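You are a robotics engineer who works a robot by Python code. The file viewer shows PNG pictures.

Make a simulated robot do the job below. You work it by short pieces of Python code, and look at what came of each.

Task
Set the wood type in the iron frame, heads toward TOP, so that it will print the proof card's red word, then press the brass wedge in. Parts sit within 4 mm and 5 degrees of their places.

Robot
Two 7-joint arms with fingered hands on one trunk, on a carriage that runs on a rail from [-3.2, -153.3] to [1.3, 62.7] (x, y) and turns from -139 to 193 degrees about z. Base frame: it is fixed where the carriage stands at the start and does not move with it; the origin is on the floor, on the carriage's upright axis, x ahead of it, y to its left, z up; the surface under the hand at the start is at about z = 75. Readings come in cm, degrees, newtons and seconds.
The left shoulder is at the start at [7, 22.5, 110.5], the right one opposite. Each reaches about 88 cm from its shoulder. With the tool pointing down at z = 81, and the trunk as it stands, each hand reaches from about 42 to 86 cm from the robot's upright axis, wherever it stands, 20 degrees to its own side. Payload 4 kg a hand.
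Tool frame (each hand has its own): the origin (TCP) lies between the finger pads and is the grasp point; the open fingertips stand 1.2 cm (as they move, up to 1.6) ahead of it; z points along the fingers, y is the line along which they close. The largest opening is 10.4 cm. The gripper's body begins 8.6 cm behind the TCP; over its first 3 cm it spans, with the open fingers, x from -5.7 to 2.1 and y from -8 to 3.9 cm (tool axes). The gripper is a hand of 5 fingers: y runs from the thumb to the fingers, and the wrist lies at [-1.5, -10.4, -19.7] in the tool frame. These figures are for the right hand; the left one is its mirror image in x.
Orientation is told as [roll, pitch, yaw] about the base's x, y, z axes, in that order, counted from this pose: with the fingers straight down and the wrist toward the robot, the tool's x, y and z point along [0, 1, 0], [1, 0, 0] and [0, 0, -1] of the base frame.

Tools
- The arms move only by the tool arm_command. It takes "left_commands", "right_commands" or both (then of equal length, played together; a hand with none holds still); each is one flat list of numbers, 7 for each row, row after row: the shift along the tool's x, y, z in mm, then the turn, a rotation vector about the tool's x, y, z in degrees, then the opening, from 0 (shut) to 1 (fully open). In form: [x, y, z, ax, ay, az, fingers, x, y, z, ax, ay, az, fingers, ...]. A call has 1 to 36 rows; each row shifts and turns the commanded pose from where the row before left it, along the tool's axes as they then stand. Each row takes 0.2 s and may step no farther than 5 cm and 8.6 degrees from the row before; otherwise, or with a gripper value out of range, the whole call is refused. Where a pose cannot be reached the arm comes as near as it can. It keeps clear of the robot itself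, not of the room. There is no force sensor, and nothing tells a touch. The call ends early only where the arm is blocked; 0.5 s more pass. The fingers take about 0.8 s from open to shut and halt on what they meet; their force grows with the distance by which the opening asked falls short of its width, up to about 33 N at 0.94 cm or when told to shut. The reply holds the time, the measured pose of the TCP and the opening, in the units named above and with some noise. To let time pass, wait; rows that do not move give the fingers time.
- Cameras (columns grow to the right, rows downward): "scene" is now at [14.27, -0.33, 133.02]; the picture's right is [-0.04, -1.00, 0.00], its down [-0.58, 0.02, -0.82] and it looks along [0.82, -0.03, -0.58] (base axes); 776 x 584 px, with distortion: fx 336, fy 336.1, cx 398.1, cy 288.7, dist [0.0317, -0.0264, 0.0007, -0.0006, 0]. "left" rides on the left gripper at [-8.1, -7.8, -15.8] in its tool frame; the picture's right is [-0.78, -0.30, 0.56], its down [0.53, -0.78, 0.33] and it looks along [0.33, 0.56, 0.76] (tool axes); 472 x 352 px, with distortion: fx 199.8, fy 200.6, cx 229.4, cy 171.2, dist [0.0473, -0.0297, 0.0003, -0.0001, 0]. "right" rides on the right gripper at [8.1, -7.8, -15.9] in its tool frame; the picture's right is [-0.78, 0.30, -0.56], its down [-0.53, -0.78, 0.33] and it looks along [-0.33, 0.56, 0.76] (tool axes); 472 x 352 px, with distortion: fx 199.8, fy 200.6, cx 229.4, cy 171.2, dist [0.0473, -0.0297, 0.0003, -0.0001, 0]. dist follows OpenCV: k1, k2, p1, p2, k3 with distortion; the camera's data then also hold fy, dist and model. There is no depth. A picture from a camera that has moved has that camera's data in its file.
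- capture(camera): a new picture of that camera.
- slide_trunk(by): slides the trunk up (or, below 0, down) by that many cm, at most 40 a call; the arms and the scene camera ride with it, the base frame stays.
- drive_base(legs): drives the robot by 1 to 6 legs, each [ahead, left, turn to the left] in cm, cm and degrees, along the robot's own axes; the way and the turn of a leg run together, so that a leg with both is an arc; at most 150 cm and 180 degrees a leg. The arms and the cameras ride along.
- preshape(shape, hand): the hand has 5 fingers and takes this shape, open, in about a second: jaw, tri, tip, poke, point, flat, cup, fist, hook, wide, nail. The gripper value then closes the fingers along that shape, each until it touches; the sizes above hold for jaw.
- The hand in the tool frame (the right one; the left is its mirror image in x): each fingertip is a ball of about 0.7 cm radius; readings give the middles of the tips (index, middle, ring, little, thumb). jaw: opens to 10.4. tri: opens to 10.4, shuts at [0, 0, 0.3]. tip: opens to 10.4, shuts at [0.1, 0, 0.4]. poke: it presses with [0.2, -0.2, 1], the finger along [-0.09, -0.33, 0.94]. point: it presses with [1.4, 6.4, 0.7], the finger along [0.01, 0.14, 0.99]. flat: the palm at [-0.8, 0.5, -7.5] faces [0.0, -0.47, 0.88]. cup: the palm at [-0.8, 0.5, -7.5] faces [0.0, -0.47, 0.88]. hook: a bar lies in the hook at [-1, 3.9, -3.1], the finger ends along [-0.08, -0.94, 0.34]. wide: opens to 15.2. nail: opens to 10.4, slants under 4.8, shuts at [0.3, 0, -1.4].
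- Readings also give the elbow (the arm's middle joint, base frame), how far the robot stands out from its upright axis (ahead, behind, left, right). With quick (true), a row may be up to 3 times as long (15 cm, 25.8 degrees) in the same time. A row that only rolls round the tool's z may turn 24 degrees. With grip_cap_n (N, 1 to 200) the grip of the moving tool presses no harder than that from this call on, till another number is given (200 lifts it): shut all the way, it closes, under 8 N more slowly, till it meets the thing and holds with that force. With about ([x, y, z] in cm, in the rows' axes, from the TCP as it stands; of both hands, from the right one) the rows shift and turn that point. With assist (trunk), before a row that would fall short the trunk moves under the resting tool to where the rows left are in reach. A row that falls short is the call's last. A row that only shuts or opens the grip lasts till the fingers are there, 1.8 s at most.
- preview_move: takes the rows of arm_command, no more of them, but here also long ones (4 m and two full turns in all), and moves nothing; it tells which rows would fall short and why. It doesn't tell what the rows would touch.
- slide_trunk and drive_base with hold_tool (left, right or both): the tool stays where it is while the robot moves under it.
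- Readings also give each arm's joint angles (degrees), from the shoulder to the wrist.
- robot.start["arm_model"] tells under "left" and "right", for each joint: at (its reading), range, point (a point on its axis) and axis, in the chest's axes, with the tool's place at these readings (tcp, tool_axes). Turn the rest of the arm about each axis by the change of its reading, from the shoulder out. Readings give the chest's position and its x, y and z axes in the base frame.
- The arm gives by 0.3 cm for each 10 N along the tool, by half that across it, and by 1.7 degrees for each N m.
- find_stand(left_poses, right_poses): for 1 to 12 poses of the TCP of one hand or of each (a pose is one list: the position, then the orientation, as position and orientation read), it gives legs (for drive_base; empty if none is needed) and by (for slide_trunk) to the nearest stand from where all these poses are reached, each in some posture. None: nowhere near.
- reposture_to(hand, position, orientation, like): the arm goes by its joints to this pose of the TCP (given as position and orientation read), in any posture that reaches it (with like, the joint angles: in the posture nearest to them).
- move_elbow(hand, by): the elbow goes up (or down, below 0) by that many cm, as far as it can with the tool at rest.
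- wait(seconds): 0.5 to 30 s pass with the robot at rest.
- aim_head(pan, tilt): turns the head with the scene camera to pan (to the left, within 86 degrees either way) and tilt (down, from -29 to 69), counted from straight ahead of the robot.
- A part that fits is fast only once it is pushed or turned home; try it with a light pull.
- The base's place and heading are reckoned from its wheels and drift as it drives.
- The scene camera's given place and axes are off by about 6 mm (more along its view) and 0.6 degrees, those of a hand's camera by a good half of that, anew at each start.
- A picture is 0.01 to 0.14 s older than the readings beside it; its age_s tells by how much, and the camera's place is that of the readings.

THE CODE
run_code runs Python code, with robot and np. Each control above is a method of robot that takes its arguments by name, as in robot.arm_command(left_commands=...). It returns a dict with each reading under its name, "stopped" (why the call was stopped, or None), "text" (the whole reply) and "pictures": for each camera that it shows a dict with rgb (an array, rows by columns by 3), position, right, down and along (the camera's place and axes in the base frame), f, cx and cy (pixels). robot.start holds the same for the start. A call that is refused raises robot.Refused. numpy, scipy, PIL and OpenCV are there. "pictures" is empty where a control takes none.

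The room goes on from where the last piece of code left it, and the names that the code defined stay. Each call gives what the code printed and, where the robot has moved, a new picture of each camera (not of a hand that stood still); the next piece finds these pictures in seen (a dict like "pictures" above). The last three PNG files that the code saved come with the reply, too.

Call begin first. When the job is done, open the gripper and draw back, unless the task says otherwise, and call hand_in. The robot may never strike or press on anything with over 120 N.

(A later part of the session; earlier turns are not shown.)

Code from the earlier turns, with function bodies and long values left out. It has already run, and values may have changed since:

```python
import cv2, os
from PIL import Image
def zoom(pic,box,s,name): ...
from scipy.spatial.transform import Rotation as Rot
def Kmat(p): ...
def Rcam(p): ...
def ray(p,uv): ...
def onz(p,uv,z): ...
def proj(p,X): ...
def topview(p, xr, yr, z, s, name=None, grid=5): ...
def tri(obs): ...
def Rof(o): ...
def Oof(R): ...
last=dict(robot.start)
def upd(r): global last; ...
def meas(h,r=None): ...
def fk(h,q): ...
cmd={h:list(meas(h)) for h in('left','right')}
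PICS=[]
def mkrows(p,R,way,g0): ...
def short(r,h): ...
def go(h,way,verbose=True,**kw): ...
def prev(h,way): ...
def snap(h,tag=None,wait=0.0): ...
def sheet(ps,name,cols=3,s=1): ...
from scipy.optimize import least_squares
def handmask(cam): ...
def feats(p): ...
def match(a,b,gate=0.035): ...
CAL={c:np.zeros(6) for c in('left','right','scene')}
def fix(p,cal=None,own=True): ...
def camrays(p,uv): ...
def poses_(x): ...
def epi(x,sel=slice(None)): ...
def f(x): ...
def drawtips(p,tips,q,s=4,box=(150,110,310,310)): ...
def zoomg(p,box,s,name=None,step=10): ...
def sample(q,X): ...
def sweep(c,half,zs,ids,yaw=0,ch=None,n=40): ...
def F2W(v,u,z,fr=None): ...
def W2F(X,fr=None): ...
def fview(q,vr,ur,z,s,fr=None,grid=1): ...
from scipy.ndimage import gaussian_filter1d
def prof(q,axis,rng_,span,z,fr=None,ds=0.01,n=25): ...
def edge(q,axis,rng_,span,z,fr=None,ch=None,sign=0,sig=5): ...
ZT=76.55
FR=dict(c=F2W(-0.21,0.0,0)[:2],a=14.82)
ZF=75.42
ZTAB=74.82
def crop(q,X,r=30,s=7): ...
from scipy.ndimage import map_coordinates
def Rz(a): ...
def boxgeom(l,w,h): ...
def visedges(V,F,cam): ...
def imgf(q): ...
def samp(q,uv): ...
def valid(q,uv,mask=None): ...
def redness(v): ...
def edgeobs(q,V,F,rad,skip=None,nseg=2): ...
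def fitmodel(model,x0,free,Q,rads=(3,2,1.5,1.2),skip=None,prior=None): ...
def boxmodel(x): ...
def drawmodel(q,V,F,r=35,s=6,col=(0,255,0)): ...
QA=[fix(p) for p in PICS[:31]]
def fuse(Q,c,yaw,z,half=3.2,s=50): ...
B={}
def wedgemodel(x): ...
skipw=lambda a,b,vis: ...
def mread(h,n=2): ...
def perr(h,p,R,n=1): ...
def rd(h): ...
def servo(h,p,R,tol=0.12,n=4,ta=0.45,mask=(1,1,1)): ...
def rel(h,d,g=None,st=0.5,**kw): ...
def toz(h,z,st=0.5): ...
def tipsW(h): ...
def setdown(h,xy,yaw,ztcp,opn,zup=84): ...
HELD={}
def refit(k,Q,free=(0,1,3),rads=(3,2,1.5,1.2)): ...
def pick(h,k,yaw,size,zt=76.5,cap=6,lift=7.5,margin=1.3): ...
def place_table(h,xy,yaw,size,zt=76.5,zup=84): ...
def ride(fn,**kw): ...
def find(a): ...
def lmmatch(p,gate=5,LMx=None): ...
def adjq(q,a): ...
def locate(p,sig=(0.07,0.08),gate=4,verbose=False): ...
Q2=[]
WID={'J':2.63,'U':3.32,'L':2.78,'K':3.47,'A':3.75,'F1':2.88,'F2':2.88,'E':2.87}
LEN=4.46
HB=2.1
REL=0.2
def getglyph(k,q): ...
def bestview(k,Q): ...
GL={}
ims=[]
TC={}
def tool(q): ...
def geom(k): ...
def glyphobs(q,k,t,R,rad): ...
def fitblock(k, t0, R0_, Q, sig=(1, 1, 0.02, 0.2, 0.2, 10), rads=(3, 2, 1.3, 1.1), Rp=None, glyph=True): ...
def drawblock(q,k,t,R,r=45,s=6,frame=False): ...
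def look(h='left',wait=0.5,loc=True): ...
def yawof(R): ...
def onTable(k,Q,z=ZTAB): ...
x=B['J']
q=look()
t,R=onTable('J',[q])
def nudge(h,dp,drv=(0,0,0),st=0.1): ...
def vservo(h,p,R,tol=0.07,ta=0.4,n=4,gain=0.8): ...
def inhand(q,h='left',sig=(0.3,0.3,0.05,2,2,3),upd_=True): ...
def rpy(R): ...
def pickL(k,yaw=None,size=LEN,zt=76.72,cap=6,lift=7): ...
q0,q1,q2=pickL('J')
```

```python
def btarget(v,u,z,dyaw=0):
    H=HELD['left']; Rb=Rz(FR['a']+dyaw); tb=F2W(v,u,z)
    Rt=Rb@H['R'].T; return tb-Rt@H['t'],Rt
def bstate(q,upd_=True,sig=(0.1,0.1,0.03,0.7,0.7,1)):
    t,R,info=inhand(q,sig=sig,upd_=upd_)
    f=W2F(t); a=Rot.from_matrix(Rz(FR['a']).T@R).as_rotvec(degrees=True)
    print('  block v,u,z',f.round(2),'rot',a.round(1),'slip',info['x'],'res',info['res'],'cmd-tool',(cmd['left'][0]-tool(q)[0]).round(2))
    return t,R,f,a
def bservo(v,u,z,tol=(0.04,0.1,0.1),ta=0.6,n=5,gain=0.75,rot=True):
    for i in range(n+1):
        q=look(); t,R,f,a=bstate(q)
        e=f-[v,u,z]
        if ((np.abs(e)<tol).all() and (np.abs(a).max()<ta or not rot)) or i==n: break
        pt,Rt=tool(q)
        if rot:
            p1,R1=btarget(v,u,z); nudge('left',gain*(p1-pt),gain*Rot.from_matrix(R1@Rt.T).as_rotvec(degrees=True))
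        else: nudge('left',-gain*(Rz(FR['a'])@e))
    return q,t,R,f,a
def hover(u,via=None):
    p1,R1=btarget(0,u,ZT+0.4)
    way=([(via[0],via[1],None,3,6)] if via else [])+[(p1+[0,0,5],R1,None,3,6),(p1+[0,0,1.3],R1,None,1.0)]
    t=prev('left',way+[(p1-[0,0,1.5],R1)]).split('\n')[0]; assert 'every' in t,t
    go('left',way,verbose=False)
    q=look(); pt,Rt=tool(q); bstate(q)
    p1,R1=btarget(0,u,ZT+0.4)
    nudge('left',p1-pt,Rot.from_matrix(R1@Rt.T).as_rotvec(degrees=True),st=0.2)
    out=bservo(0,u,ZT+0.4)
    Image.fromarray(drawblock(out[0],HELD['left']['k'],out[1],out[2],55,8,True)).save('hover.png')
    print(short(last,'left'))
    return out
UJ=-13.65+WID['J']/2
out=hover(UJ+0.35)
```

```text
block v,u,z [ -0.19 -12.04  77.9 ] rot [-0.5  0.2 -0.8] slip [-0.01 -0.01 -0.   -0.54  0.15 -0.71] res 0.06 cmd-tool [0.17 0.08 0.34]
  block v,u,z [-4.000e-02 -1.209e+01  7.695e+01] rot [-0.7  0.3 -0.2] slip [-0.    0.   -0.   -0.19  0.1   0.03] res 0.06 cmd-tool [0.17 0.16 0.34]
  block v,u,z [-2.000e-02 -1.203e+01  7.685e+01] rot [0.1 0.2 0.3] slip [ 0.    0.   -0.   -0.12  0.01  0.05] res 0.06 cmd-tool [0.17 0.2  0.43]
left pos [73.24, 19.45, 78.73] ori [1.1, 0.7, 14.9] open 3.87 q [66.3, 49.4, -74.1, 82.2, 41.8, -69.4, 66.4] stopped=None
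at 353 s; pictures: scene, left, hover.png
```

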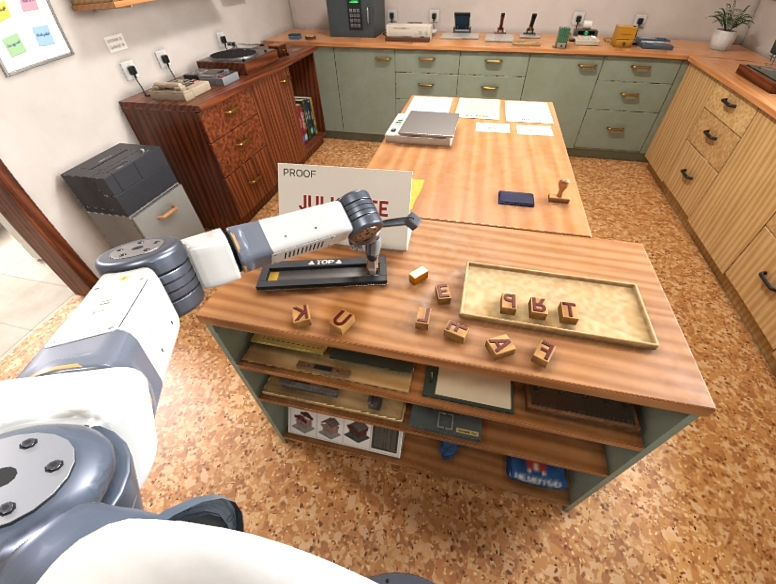

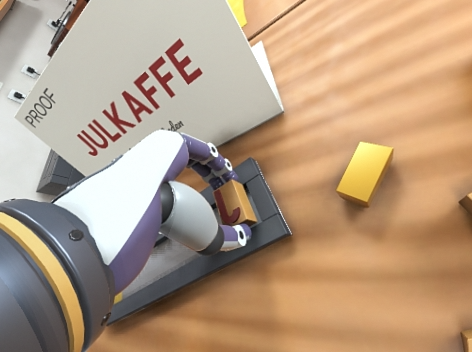

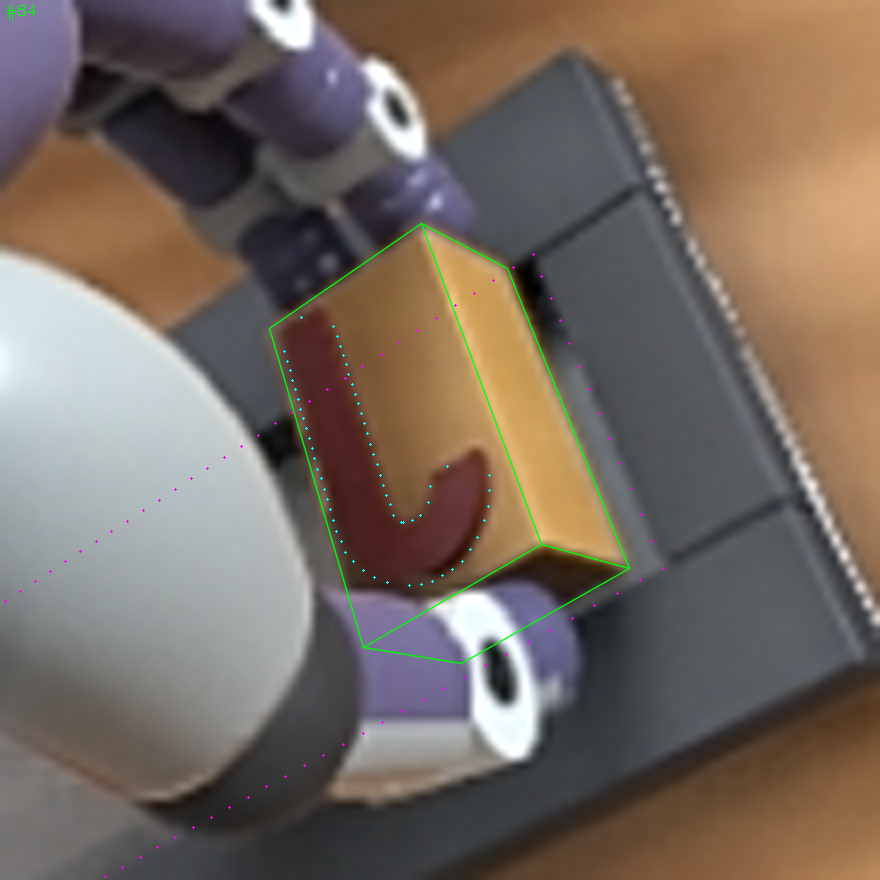

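```python
np.set_printoptions(suppress=True,linewidth=200)
def descend(u,zend,f,step=0.22,maxn=10):
    t0=HELD['left']['t'].copy(); R0h=HELD['left']['R'].copy()
    for i in range(maxn):
        dz=max(zend-f[2],-step)
        d=np.array([-0.7*f[0] if f[2]>ZT-0.25 else -0.3*f[0],0.5*(u-f[1]),dz])
        nudge('left',Rz(FR['a'])@d,st=0.08)
        q=look(); t,R,f,a=bstate(q,sig=(0.1,0.1,0.08,1.5,1.5,1.5))
        sl=HELD['left']['t']-t0; sa=np.degrees(Rot.from_matrix(R0h.T@HELD['left']['R']).magnitude())
        if np.abs(sl).max()>0.15 or sa>3: print('SLIP',sl.round(2),round(sa,1)); break
        if f[2]<zend+0.06: break
    Image.fromarray(drawblock(q,HELD['left']['k'],t,R,55,8,True)).save('down.png')
    return q,t,R,f,a
out=descend(UJ+0.3,75.95,out[3])
```

```text
block v,u,z [ -0.13 -12.05  76.58] rot [-0.   0.3  0.3] slip [ 0.01  0.01 -0.03 -0.15  0.01 -0.01] res 0.06 cmd-tool [0.29 0.26 0.46]
  block v,u,z [  0.03 -11.9   76.33] rot [ 0.  -0.1  0.1] slip [ 0.03  0.02 -0.04  0.06 -0.4  -0.12] res 0.06 cmd-tool [0.29 0.14 0.45]
  block v,u,z [  0.02 -12.01  76.12] rot [-0.3  0.1  0.2] slip [-0.    0.01 -0.01 -0.34  0.28  0.04] res 0.06 cmd-tool [0.26 0.17 0.43]
  block v,u,z [  0.02 -12.11  76.1 ] rot [-1.2 -0.1  0.4] slip [-0.02 -0.   -0.   -0.86 -0.03  0.09] res 0.07 cmd-tool [0.23 0.22 0.27]
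  block v,u,z [ -0.   -12.1   76.13] rot [-0.8  0.6  0.5] slip [0.06 0.03 0.01 0.55 0.83 0.1 ] res 0.11 cmd-tool [0.27 0.31 0.1 ]
  block v,u,z [  0.02 -12.06  76.12] rot [-1.   0.2  0.2] slip [-0.01  0.   -0.   -0.06 -0.22 -0.1 ] res 0.08 cmd-tool [ 0.25  0.29 -0.07]
  block v,u,z [  0.02 -12.08  76.09] rot [-1.5  0.1  0.3] slip [-0.03  0.01  0.   -0.35  0.04 -0.03] res 0.07 cmd-tool [ 0.21  0.31 -0.21]
  block v,u,z [  0.03 -12.07  76.08] rot [-1.3  0.3  0.2] slip [-0.01  0.01 -0.    0.13  0.13 -0.07] res 0.09 cmd-tool [ 0.18  0.32 -0.35]
  block v,u,z [  0.03 -12.06  76.07] rot [-1.1  0.1  0.1] slip [ 0.02  0.   -0.    0.33 -0.07 -0.1 ] res 0.07 cmd-tool [ 0.19  0.34 -0.47]
  block v,u,z [  0.04 -12.06  76.07] rot [-0.8 -0.2 -0.6] slip [-0.04  0.03 -0.03  0.26 -0.15 -0.78] res 0.1 cmd-tool [ 0.13  0.38 -0.62]
at 365 s; pictures: scene, left, down.png
```

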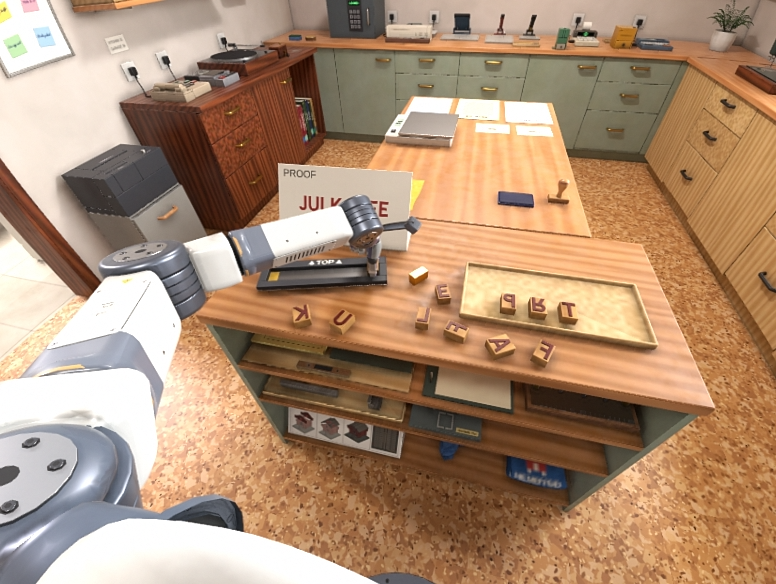

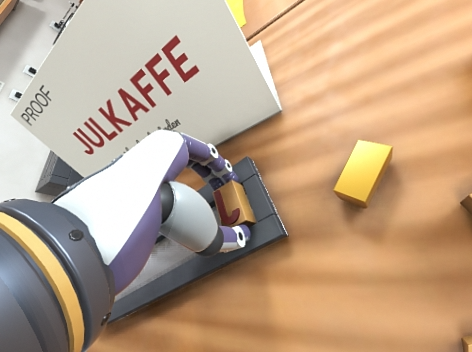

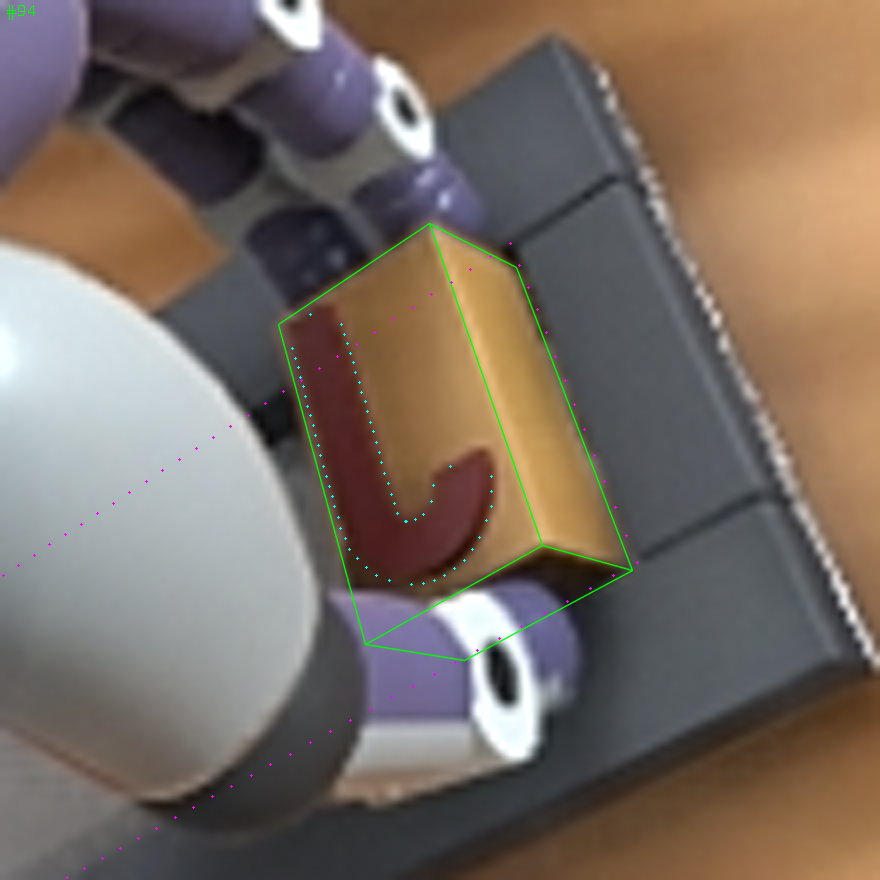

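```python
nudge('left',[0.1,-0.15,1.15],st=0.15)
q=look(); t,R,f,a=bstate(q); print(last['left_fingertips'],last['left_opening'])
def slide(u,z,f,n=4):
    for i in range(n):
        d=np.array([-0.5*f[0],np.clip(u-f[1],-0.2,0.2),0.6*(z-f[2])])
        nudge('left',Rz(FR['a'])@d,st=0.06)
        f0=f; q=look(); t,R,f,a=bstate(q)
        if f[1]<u+0.04 or (f0[1]-f[1]<0.03 and i>0): break
    Image.fromarray(drawblock(q,HELD['left']['k'],t,R,55,8,True)).save('down.png')
    return q,t,R,f,a
out=slide(UJ+0.03,76.18,f)
```

```text
block v,u,z [  0.01 -12.06  76.15] rot [-0.   1.1 -0.6] slip [ 0.08 -0.01 -0.    0.3   0.5   0.13] res 0.06 cmd-tool [0.29 0.26 0.45]
[[-0.72, 2.61, 0.38], [0.94, 2.53, 0.41], [2.5, -0.37, -6.59], [3.72, -0.63, -6.94], [-0.05, -3.07, 0.22]] 4.0
  block v,u,z [  0.07 -12.25  76.24] rot [0.9 1.2 0.1] slip [ 0.03 -0.03 -0.01  0.84 -0.04  0.64] res 0.09 cmd-tool [0.25 0.23 0.37]
  block v,u,z [  0.07 -12.27  76.12] rot [ 1.   1.2 -0.3] slip [ 0.    0.03 -0.    0.18  0.05 -0.35] res 0.07 cmd-tool [0.22 0.22 0.45]
at 370 s; pictures: scene, down.png
```

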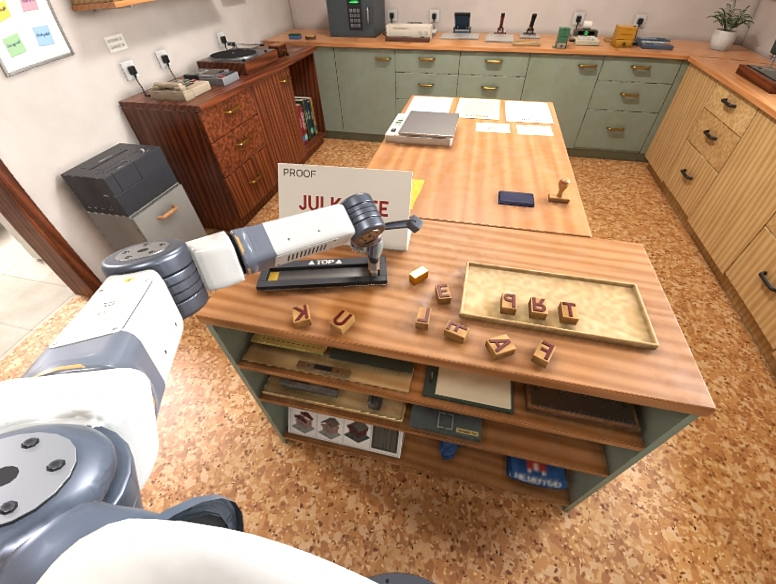

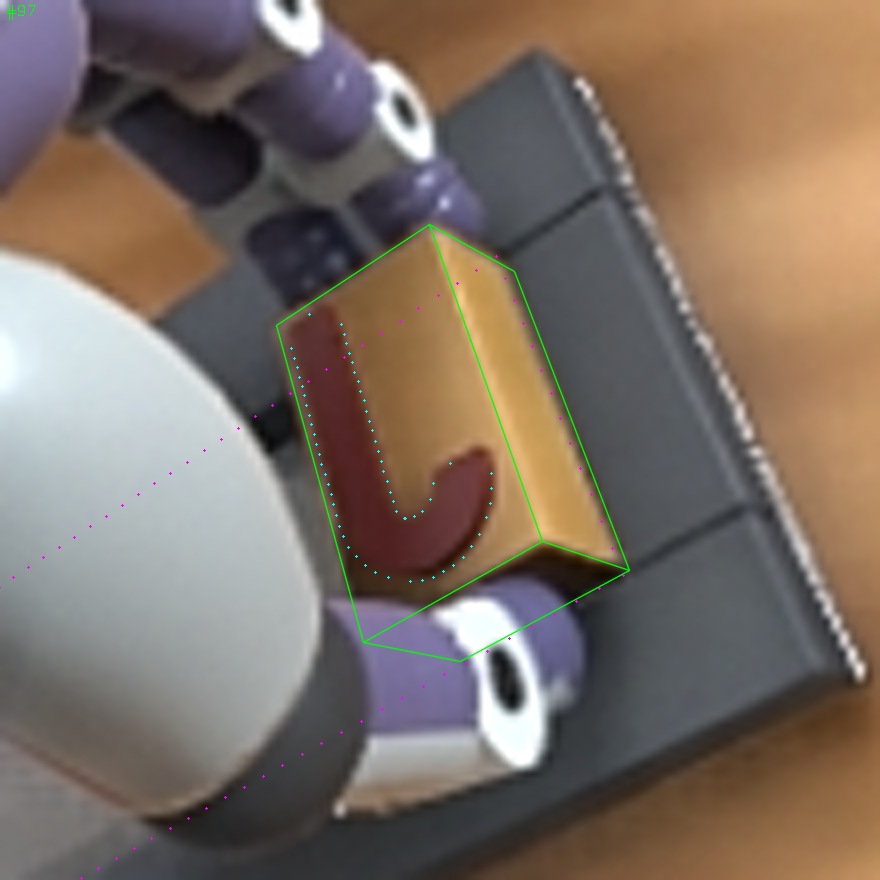

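```python
SET={}
def inframe(k,Q,init=None,sig=(0.3,0.5,0.15,3,3,3),rads=(3,2,1.3,1.1)):
    f0=SET[k] if init is None else init
    t,R,info=fitblock(k,F2W(f0[0],f0[1],f0[2]),Rz(FR['a']),Q,sig=sig,rads=rads)
    f=W2F(t); a=Rot.from_matrix(Rz(FR['a']).T@R).as_rotvec(degrees=True)
    print('set',k,'v,u,z',f.round(2),'rot',a.round(1),'res',info['res'],info['n'],'sd',info['sd'])
    SET[k]=f; return t,R
def release(f):
    k=HELD['left']['k']
    go('left',[(None,None,0.47),(None,None,0.52),(None,None,0.52)],verbose=False)
    qa=look(); HELD.pop('left')
    rel('left',[0,0,1.5],st=0.3); rel('left',[0,0,2],0.56,st=0.7)
    rel('left',Rz(FR['a'])@[0,5,0.5],st=1.5); qb=look()
    rel('left',Rz(FR['a'])@[3,3,1],st=1.5); qc=look()
    t,R=inframe(k,[qa,qb,qc],[f[0],f[1],ZF])
    sheet([drawblock(q,k,t,R,50,5,True) for q in(qa,qb,qc)],'set.png',3)
    return qa,qb,qc
Qr=release(out[3])
```

```text
set J v,u,z [ -0.01 -12.29  75.42] rot [0.7 0.7 0.4] res 0.06 216 sd [0.01 0.01 0.02 0.83 0.42 0.25]
at 378 s; pictures: scene, left, set.png
```

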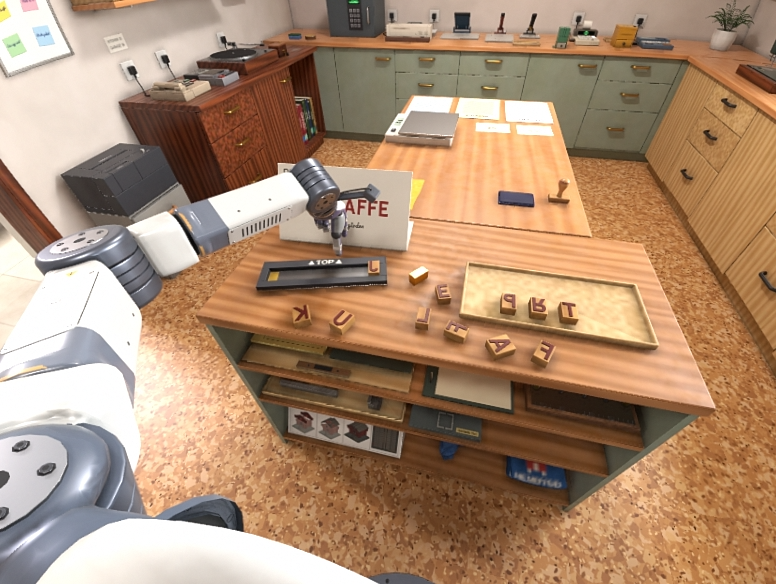

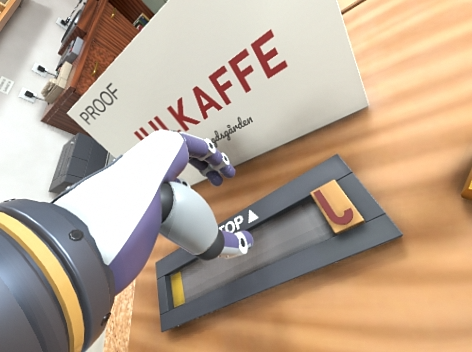

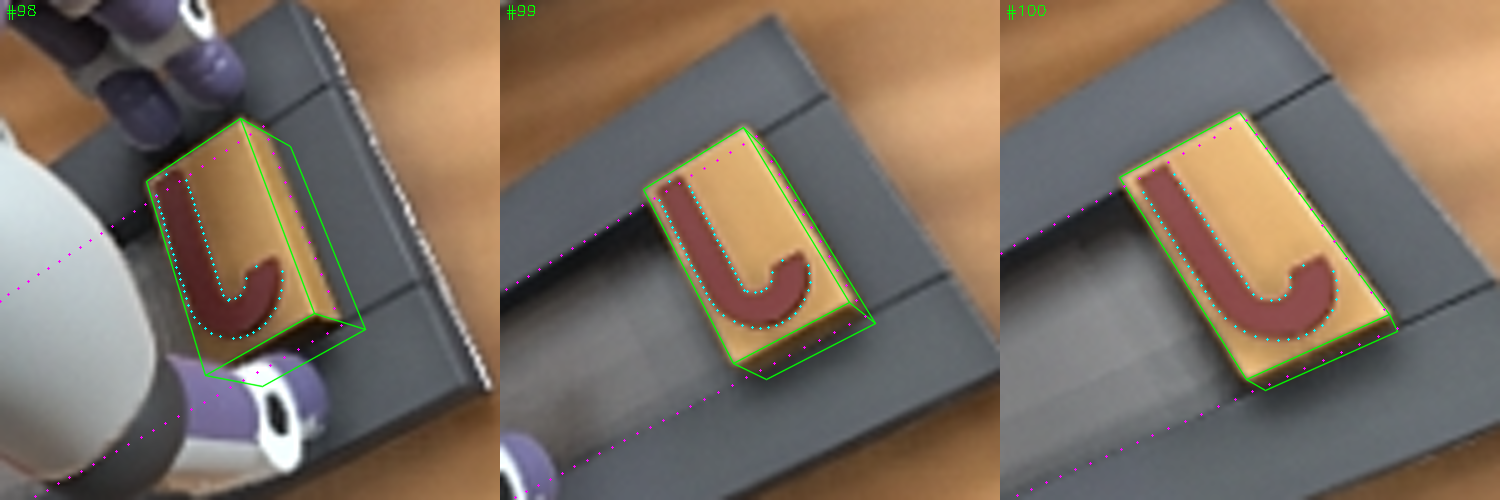

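```python
def occluded(q,X,k):
    Xf=W2F(X); c=W2F(q['position']); d=c-Xf; occ=np.zeros(len(X),bool)
    infr=(np.abs(Xf[:,0])<3.2)&(np.abs(Xf[:,1])<14.5)
    P_=Xf+d*((ZT-Xf[:,2])/d[:,2])[:,None]
    occ|=infr&(Xf[:,2]<ZT)&((np.abs(P_[:,0])>2.2)|(np.abs(P_[:,1])>13.5))
    for j,f in SET.items():
        if j==k: continue
        w=WID.get(j,2.22); top=f[2]+(HB+REL if j!='W' else 2.65)
        for z in np.linspace(f[2],top,8):
            P_=Xf+d*((z-Xf[:,2])/d[:,2])[:,None]
            occ|=(z>Xf[:,2]+0.25)&(np.abs(P_[:,0]-f[0])<LEN/2+.1)&(np.abs(P_[:,1]-f[1])<w/2+.12)
    return occ
def fitblock(k,t0,R0_,Q,sig=(1,1,0.02,0.2,0.2,10),rads=(3,2,1.3,1.1),glyph=True):
    Vb,F=geom(k); x=np.zeros(6); piv=np.array([0,0,1.5]); w=0.3/np.array(sig)
    def pose(x):
        R=R0_@Rot.from_rotvec(np.radians(x[3:])).as_matrix()
        return t0+R0_@x[:3]+R0_@piv-R@piv,R
    for it,rad in enumerate(rads):
        t,R=pose(x); G=[]
        for q in Q:
            if k!='W' and glyph:
                G.append((q,)+glyphobs(q,k,t,R,rad))
            if k=='W' or it>=1 or not glyph:
                ob=edgeobs(q,Vb@R.T+t,F,min(rad,1.5) if k!='W' else rad,skipw if k=='W' else None,nseg=3)
                if ob:
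                    Xb=np.array([Vb[o[1]]+o[3]*(Vb[o[2]]-Vb[o[1]]) for o in ob]); ok=~occluded(q,Xb@R.T+t,k)
                    G.append((q,Xb[ok],np.array([o[4] for o in ob])[ok],np.array([o[5] for o in ob])[ok],np.minimum(1,np.array([o[6] for o in ob])/30)[ok]*1.2))
        G=[g for g in G if len(g[1])]
        def f(x):
            t,R=pose(x)
            r=np.concatenate([((proj(q,X@R.T+t)-uv)*n).sum(1)*ww for q,X,uv,n,ww in G])
            return np.r_[np.sign(r)*0.3*np.sqrt(np.log1p((r/0.3)**2)),x*w]
        s=least_squares(f,x,method='lm'); x=s.x
    t,R=pose(x)
    return t,R,dict(x=x.round(2),res=round(float(np.median(np.abs(s.fun[:-6]))),2),n=len(s.fun)-6,sd=(np.sqrt(np.diag(np.linalg.inv(s.jac.T@s.jac)))*0.3).round(2))
def descend(u,f,step=0.22,maxn=8,tcpmin=77.98):
    H=HELD['left']; t0=H['t'].copy(); R0h=H['R'].copy(); zend=tcpmin-t0[2]; ok=True
    lag0=None
    for i in range(maxn):
        dz=max(zend-f[2],-step)
        d=np.array([-0.7*f[0] if f[2]>ZT-0.25 else -0.3*f[0],0.5*(u-f[1]),dz])
        nudge('left',Rz(FR['a'])@d,st=0.08)
        zp=f[2]; q=look(); t,R,f,a=bstate(q,sig=(0.1,0.1,0.06,1.2,1.2,1.2))
        lag=(cmd['left'][0]-tool(q)[0])[2]; lag0=lag if lag0 is None else max(lag0,lag)
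        sl=H['t']-t0; sa=np.degrees(Rot.from_matrix(R0h.T@H['R']).magnitude())
        if np.abs(sl).max()>0.17 or sa>3.5: print('SLIP',sl.round(2),round(sa,1)); ok=False; break
        if f[2]<zend+0.07: break
        if lag<lag0-0.22: print('STALL'); ok=f[2]<ZT-0.35; break
    Image.fromarray(drawblock(q,H['k'],t,R,55,8,True)).save('down.png')
    return q,t,R,f,a,ok
def release(f):
    k=HELD['left']['k']
    go('left',[(None,None,0.47),(None,None,0.52),(None,None,0.52)],verbose=False)
    qa=look(); HELD.pop('left')
    rel('left',[0,0,1.5],st=0.3); rel('left',[0,0,2],0.56,st=0.7)
    rel('left',Rz(FR['a'])@[0,4,0.5],st=1.5); qb=look()
    rel('left',Rz(FR['a'])@[1,3,1],st=1.5); qc=look()
    t,R=inframe(k,[qa,qb,qc],[f[0],f[1],ZF])
    for j in SET:
        if j!=k:
            try: inframe(j,[qb,qc],sig=(0.2,0.2,0.05,1,1,2),rads=(2,1.3,1.1))
            except Exception as e: print(j,'not seen')
    sheet([drawblock(q,k,t,R,50,5,True) for q in(qa,qb,qc)],'set.png',3)
    return qa,qb,qc
def over(k,yaw=None,via=None):
    x=B[k]; yaw=x[3] if yaw is None else yaw
    p,R=cmd['left']
    way=[([p[0],p[1],max(p[2],84)],None,0.57)]+([(via[0],via[1])] if via else [])+[([x[0],x[1],84],[0,0,yaw],0.57)]
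    t=prev('left',way+[([x[0],x[1],76.5],[0,0,yaw])]).split('\n')[0]; assert 'every' in t,t
    go('left',way)
    q=look(); onTable(k,[q])
over('U'); pickL('U',zt=76.85);
```

```text
left pos [55.83, 21.74, 83.68] ori [0.0, 0.1, -21.0] open 5.79 q [60.3, 81.3, -71.2, 120.9, 57.6, -52.9, 40.7] stopped=None err [-0.03 -0.09 -0.32] [0.  0.1 0. ]
table U [ 55.83  21.83  74.82 -20.83] {'x': array([-0.02, -0.01,  0.  ,  0.04, -0.01,  0.22]), 'res': 0.06, 'n': 125, 'sd': array([0.01, 0.01, 0.02, 0.19, 0.19, 0.5 ])}
vservo 2 [-0.04  0.    0.02] [-0.1  0.2 -0.1]
table U [ 55.83  21.86  74.82 -21.06] {'x': array([-0.01,  0.02, -0.  ,  0.05, -0.01, -0.23]), 'res': 0.06, 'n': 86, 'sd': array([0.02, 0.01, 0.02, 0.18, 0.19, 0.28])}
closed 4.02 [[-0.93, 2.61, 0.4], [0.94, 2.7, 0.39], [2.51, -0.6, -6.4], [3.67, -0.61, -6.88], [0.1, -2.92, 0.29]]
closed {'x': array([-0.11,  0.03, -0.01, -0.  ,  0.04, -1.31]), 'res': 0.06, 'n': 89, 'sd': array([0.02, 0.02, 0.03, 0.43, 0.62, 0.38])}
lifted {'x': array([-0.01, -0.02, -0.03, -0.6 ,  0.54,  0.62]), 'res': 0.06, 'n': 90, 'sd': array([0.02, 0.02, 0.04, 0.51, 0.58, 0.34])} t [ 0.03 -0.18  2.1 ] rpy [ -0.5   0.6 -21.8] 4.04
at 394 s; pictures: scene, left, pick.png
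```

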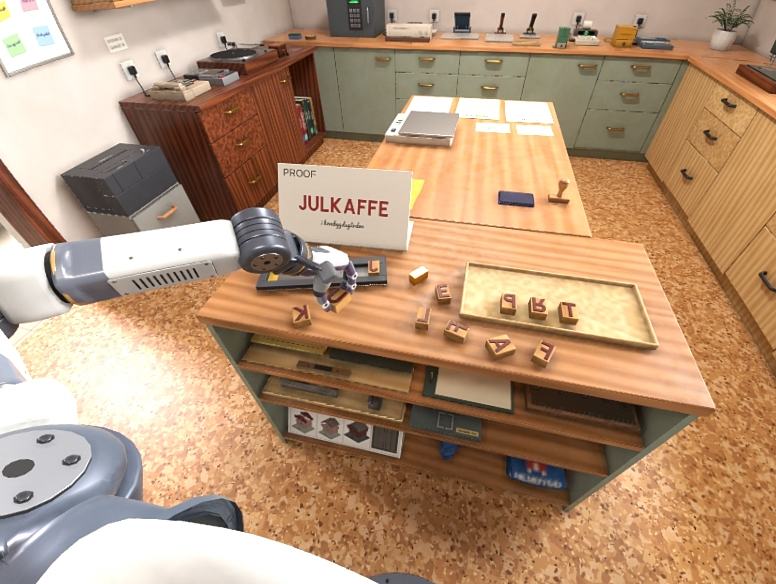

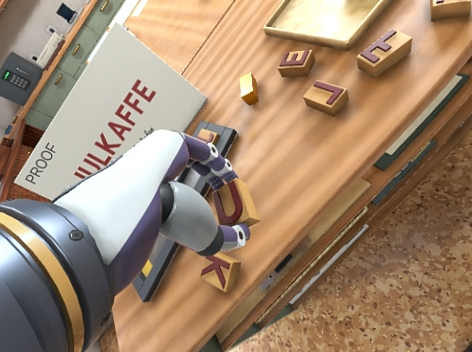

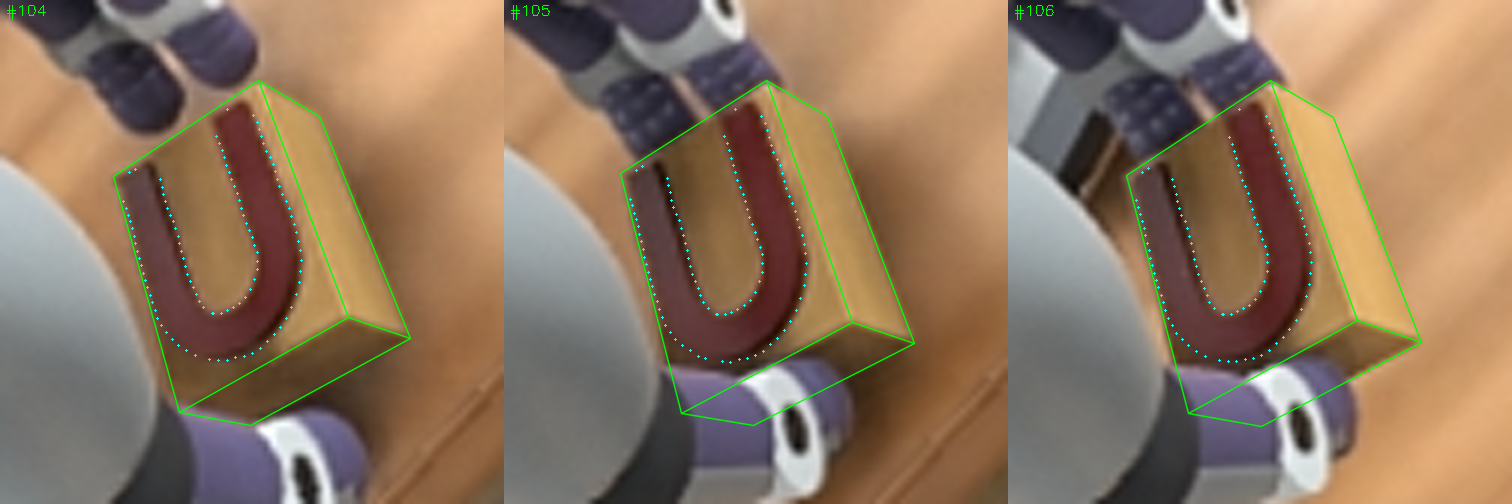

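```python
def hover(u,via=None):
    p1,R1=btarget(0,u,ZT+0.35)
    way=([(via[0],via[1],None,3,6)] if via else [])+[(p1+[0,0,5],R1,None,3,6),(p1+[0,0,1.8],R1,None,0.8)]
    t=prev('left',way+[(p1-[0,0,1.5],R1)]).split('\n')[0]; assert 'every' in t,t
    go('left',way,verbose=False)
    q=look(); pt,Rt=tool(q); bstate(q)
    p1,R1=btarget(0,u,ZT+0.35)
    d=p1-pt
    nudge('left',[d[0],d[1],d[2]*0.2],Rot.from_matrix(R1@Rt.T).as_rotvec(degrees=True),st=0.15)
    nudge('left',[0,0,d[2]*0.8],st=0.2)
    out=bservo(0,u,ZT+0.35)
    Image.fromarray(drawblock(out[0],HELD['left']['k'],out[1],out[2],55,8,True)).save('hover.png')
    print(short(last,'left'))
    return out
def nextu(prevk,k): return SET[prevk][1]+WID[prevk]/2+WID[k]/2
UU=nextu('J','U'); print(UU)
out=hover(UU+0.6)
assert abs(out[3][0])<0.07 and abs(out[4][2])<1.2
out=descend(UU+0.5,out[3])
```

```text
-9.317615340480655
  block v,u,z [-0.23 -8.86 78.09] rot [ 0.1  0.1 -0.3] slip [-0.01 -0.    0.    0.27 -0.1  -0.32] res 0.07 cmd-tool [0.17 0.19 0.61]
  block v,u,z [-0.19 -8.7  77.08] rot [ 0.2  0.  -0.7] slip [ 0.02  0.05  0.    0.08 -0.05 -0.38] res 0.06 cmd-tool [0.37 0.28 0.44]
  block v,u,z [ 0.06 -8.7  76.87] rot [ 0.3  0.1 -0.1] slip [-0.   -0.    0.    0.05  0.08  0.07] res 0.06 cmd-tool [0.25 0.24 0.52]
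  block v,u,z [ 0.07 -8.64 76.92] rot [-0.2  0.2  0.3] slip [ 0.    0.   -0.    0.08  0.07 -0.07] res 0.06 cmd-tool [0.22 0.15 0.49]
  block v,u,z [-0.06 -8.75 76.91] rot [-0.1  0.2 -0.2] slip [ 0.    0.   -0.    0.1  -0.05 -0.05] res 0.06 cmd-tool [0.27 0.22 0.49]
  block v,u,z [ 0.01 -8.76 76.91] rot [ 0.4 -0.3  0.4] slip [-0.   -0.    0.   -0.08 -0.01  0.11] res 0.06 cmd-tool [0.25 0.26 0.48]
left pos [72.13, 22.58, 78.97] ori [0.2, -0.7, 16.7] open 4.11 q [64.5, 54.4, -72.7, 86.1, 40.9, -68.3, 68.1] stopped=None
  block v,u,z [ 0.1  -8.74 76.79] rot [ 1.6 -1.1  0.2] slip [-0.05  0.01  0.01  1.32 -0.77 -0.23] res 0.06 cmd-tool [0.13 0.23 0.39]
  block v,u,z [ 0.   -8.73 76.48] rot [ 2.4 -1.2 -0. ] slip [-0.01 -0.01  0.02  0.74 -0.04 -0.22] res 0.07 cmd-tool [0.16 0.2  0.51]
  block v,u,z [ 0.01 -8.72 76.38] rot [ 2.5 -0.9 -0.2] slip [ 0.02 -0.01  0.01  0.08  0.23 -0.18] res 0.07 cmd-tool [0.18 0.14 0.39]
  block v,u,z [-0.   -8.85 76.15] rot [ 2.4 -0.9 -0.1] slip [ 0.   -0.01  0.01 -0.03 -0.03  0.14] res 0.1 cmd-tool [0.16 0.22 0.41]
  block v,u,z [-0.01 -8.87 75.98] rot [ 1.9 -0.2  0.1] slip [ 0.01 -0.05 -0.02 -0.49  0.74  0.24] res 0.07 cmd-tool [0.17 0.2  0.34]
  block v,u,z [-0.01 -8.88 75.96] rot [1.6 0.2 0.4] slip [-0.   -0.01 -0.01 -0.32  0.33  0.24] res 0.06 cmd-tool [0.17 0.21 0.26]
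STALL
at 412 s; pictures: scene, left, hover.png, down.png
```

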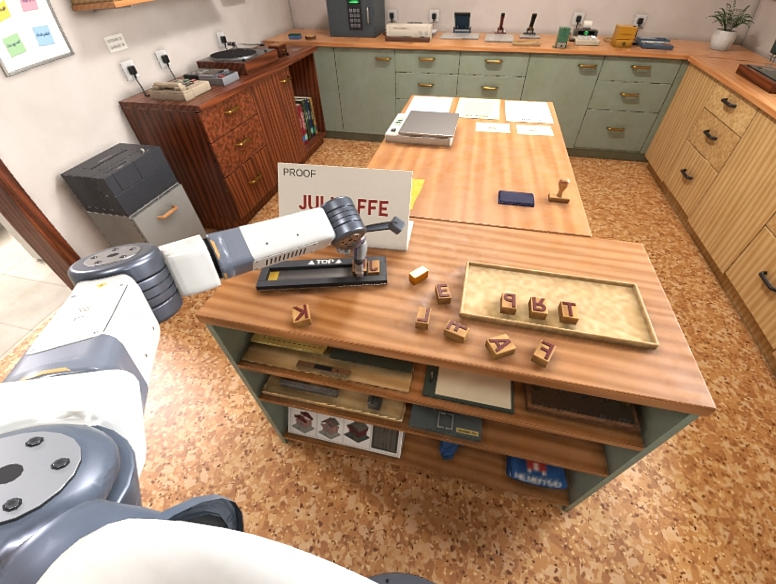

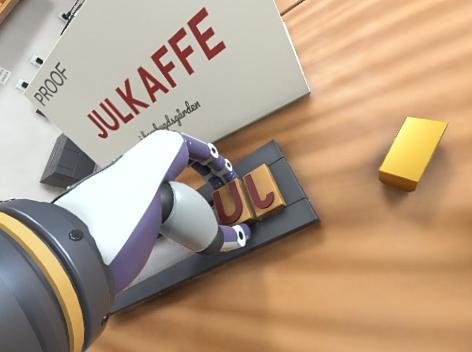

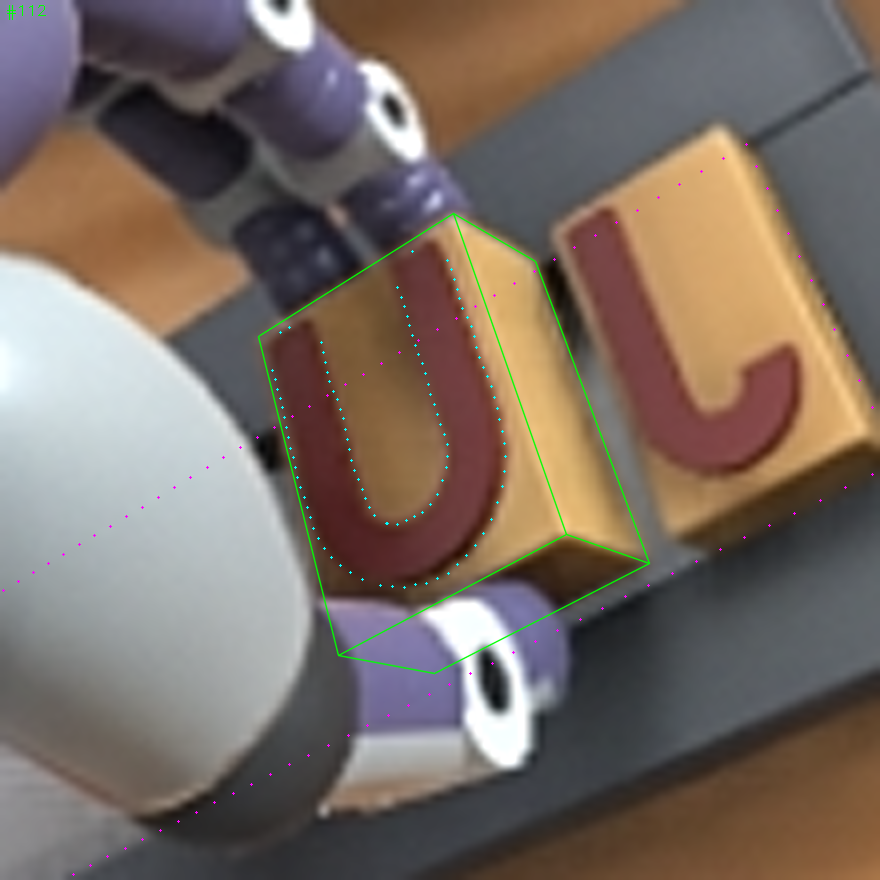

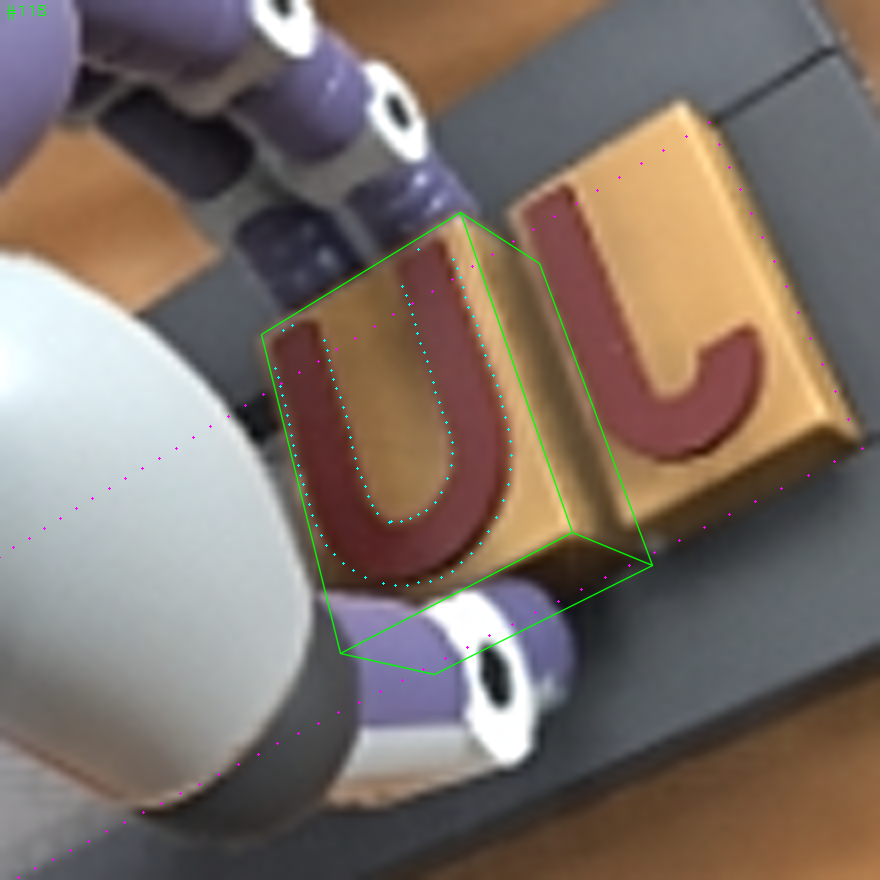

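```python
def slide(u,z,f,n=6):
    for i in range(n):
        d=np.array([-0.5*f[0],np.clip(u-f[1],-0.2,0.2),0.6*(z-f[2]) if i else 0.0])
        nudge('left',Rz(FR['a'])@d,st=0.06)
        f0=f; q=look(); t,R,f,a=bstate(q)
        if f[1]<u+0.04 or (f0[1]-f[1]<0.025 and i>1): break
    Image.fromarray(drawblock(q,HELD['left']['k'],t,R,55,8,True)).save('down.png')
    return q,t,R,f,a
nudge('left',[0,0,0.27])
out=slide(UU-0.03,76.03,out[3])
Qr=release(out[3])
```

```text
block v,u,z [-0.09 -9.08 76.09] rot [1.6 0.3 0.4] slip [-0.03 -0.01 -0.    0.01  0.16 -0.05] res 0.06 cmd-tool [0.22 0.22 0.39]
  block v,u,z [-0.02 -9.25 76.05] rot [1.5 0.5 0.1] slip [-0.    0.02 -0.   -0.14  0.14 -0.29] res 0.07 cmd-tool [0.19 0.2  0.4 ]
  block v,u,z [-0.02 -9.26 76.05] rot [1.4 0.4 0.2] slip [ 0.    0.03  0.   -0.1  -0.01  0.05] res 0.06 cmd-tool [0.21 0.15 0.38]
set U v,u,z [-0.02 -9.27 75.43] rot [0.4 0.6 0.3] res 0.06 327 sd [0.01 0.01 0.02 0.59 0.43 0.27]
set J v,u,z [ -0.   -12.33  75.39] rot [-0.   0.2  0.3] res 0.06 145 sd [0.02 0.01 0.04 0.89 0.54 0.32]
at 427 s; pictures: scene, left, down.png, set.png
```

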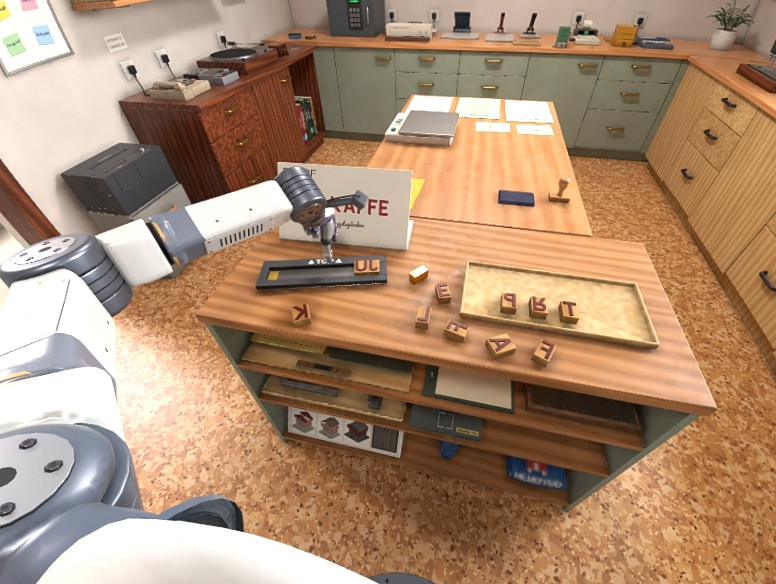

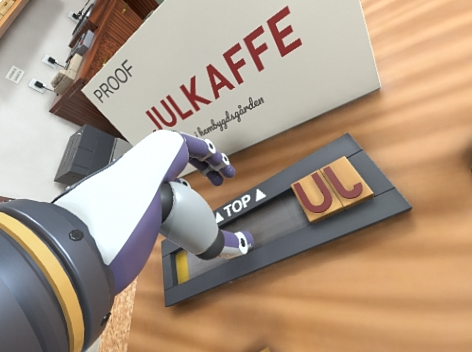

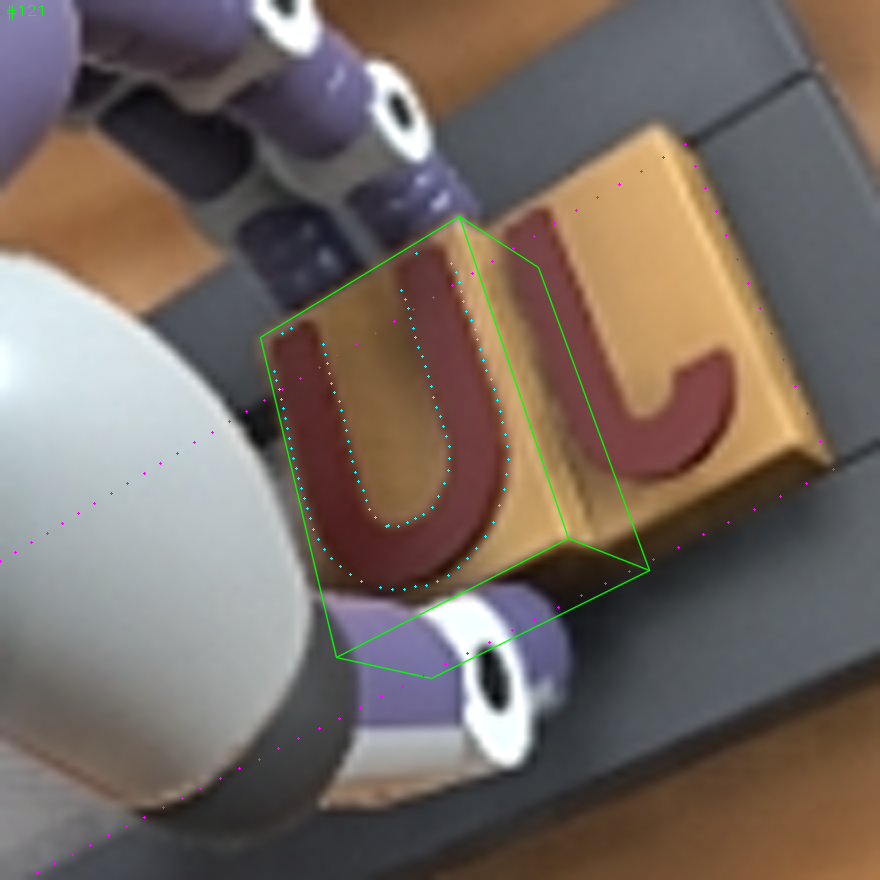

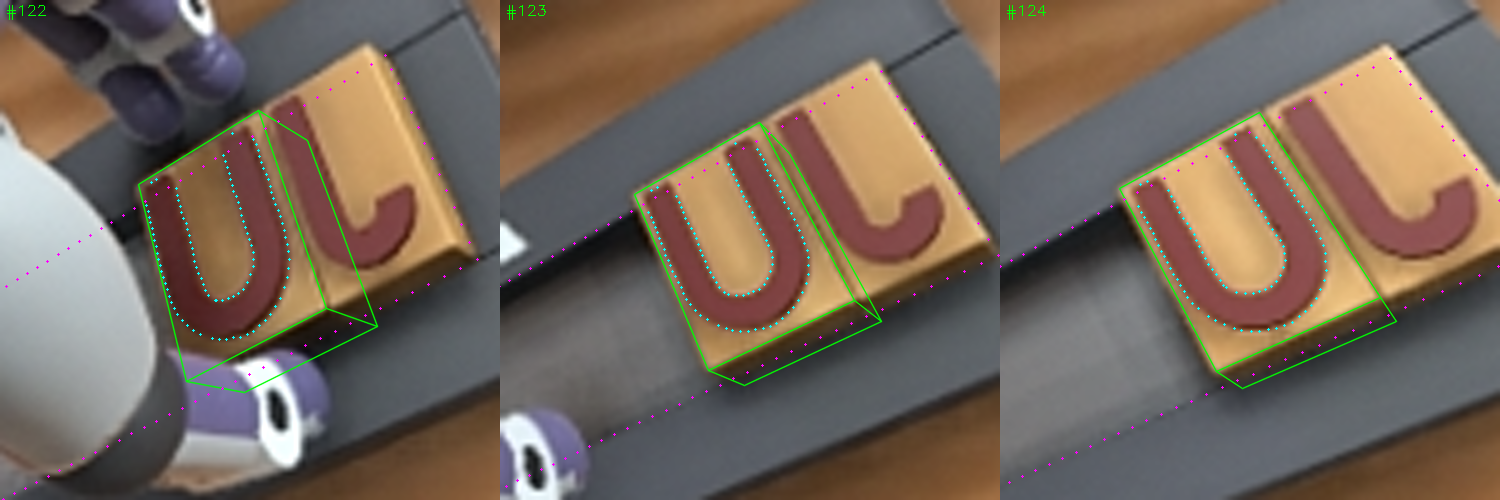

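```python
over('L'); pickL('L',zt=76.85);
```

```text
left pos [59.81, 4.6, 83.84] ori [0.1, -0.1, -1.0] open 5.89 q [68.6, 45.9, -75.6, 111.6, 40.0, -84.6, 75.9] stopped=None err [-0.31 -0.28 -0.16] [ 0.1 -0.1 -0.2]
table L [60.16  4.89 74.82 -0.85] {'x': array([ 0.04,  0.02,  0.  ,  0.01, -0.03, -0.02]), 'res': 0.06, 'n': 82, 'sd': array([0.01, 0.01, 0.02, 0.2 , 0.19, 0.5 ])}
vservo 2 [ 0.02 -0.05 -0.01] [-0.1  0.1 -0.2]
table L [60.17  4.93 74.82 -0.68] {'x': array([ 0.01,  0.03, -0.  ,  0.06,  0.01,  0.18]), 'res': 0.06, 'n': 65, 'sd': array([0.02, 0.01, 0.02, 0.19, 0.2 , 0.33])}
closed 4.01 [[-0.88, 2.64, 0.39], [0.79, 2.67, 0.36], [2.48, -0.5, -6.5], [3.78, -0.62, -6.9], [-0.01, -2.92, 0.36]]
closed {'x': array([-0.11,  0.01, -0.  ,  0.2 ,  0.39, -0.09]), 'res': 0.06, 'n': 68, 'sd': array([0.02, 0.02, 0.03, 0.44, 0.68, 0.39])}
lifted {'x': array([-0.01, -0.01, -0.02, -0.65,  0.15,  0.23]), 'res': 0.06, 'n': 67, 'sd': array([0.03, 0.02, 0.05, 0.48, 0.65, 0.34])} t [ 0.08 -0.23  2.05] rpy [-0.4  0.5 -0.5] 3.97
at 443 s; pictures: scene, left, pick.png
```

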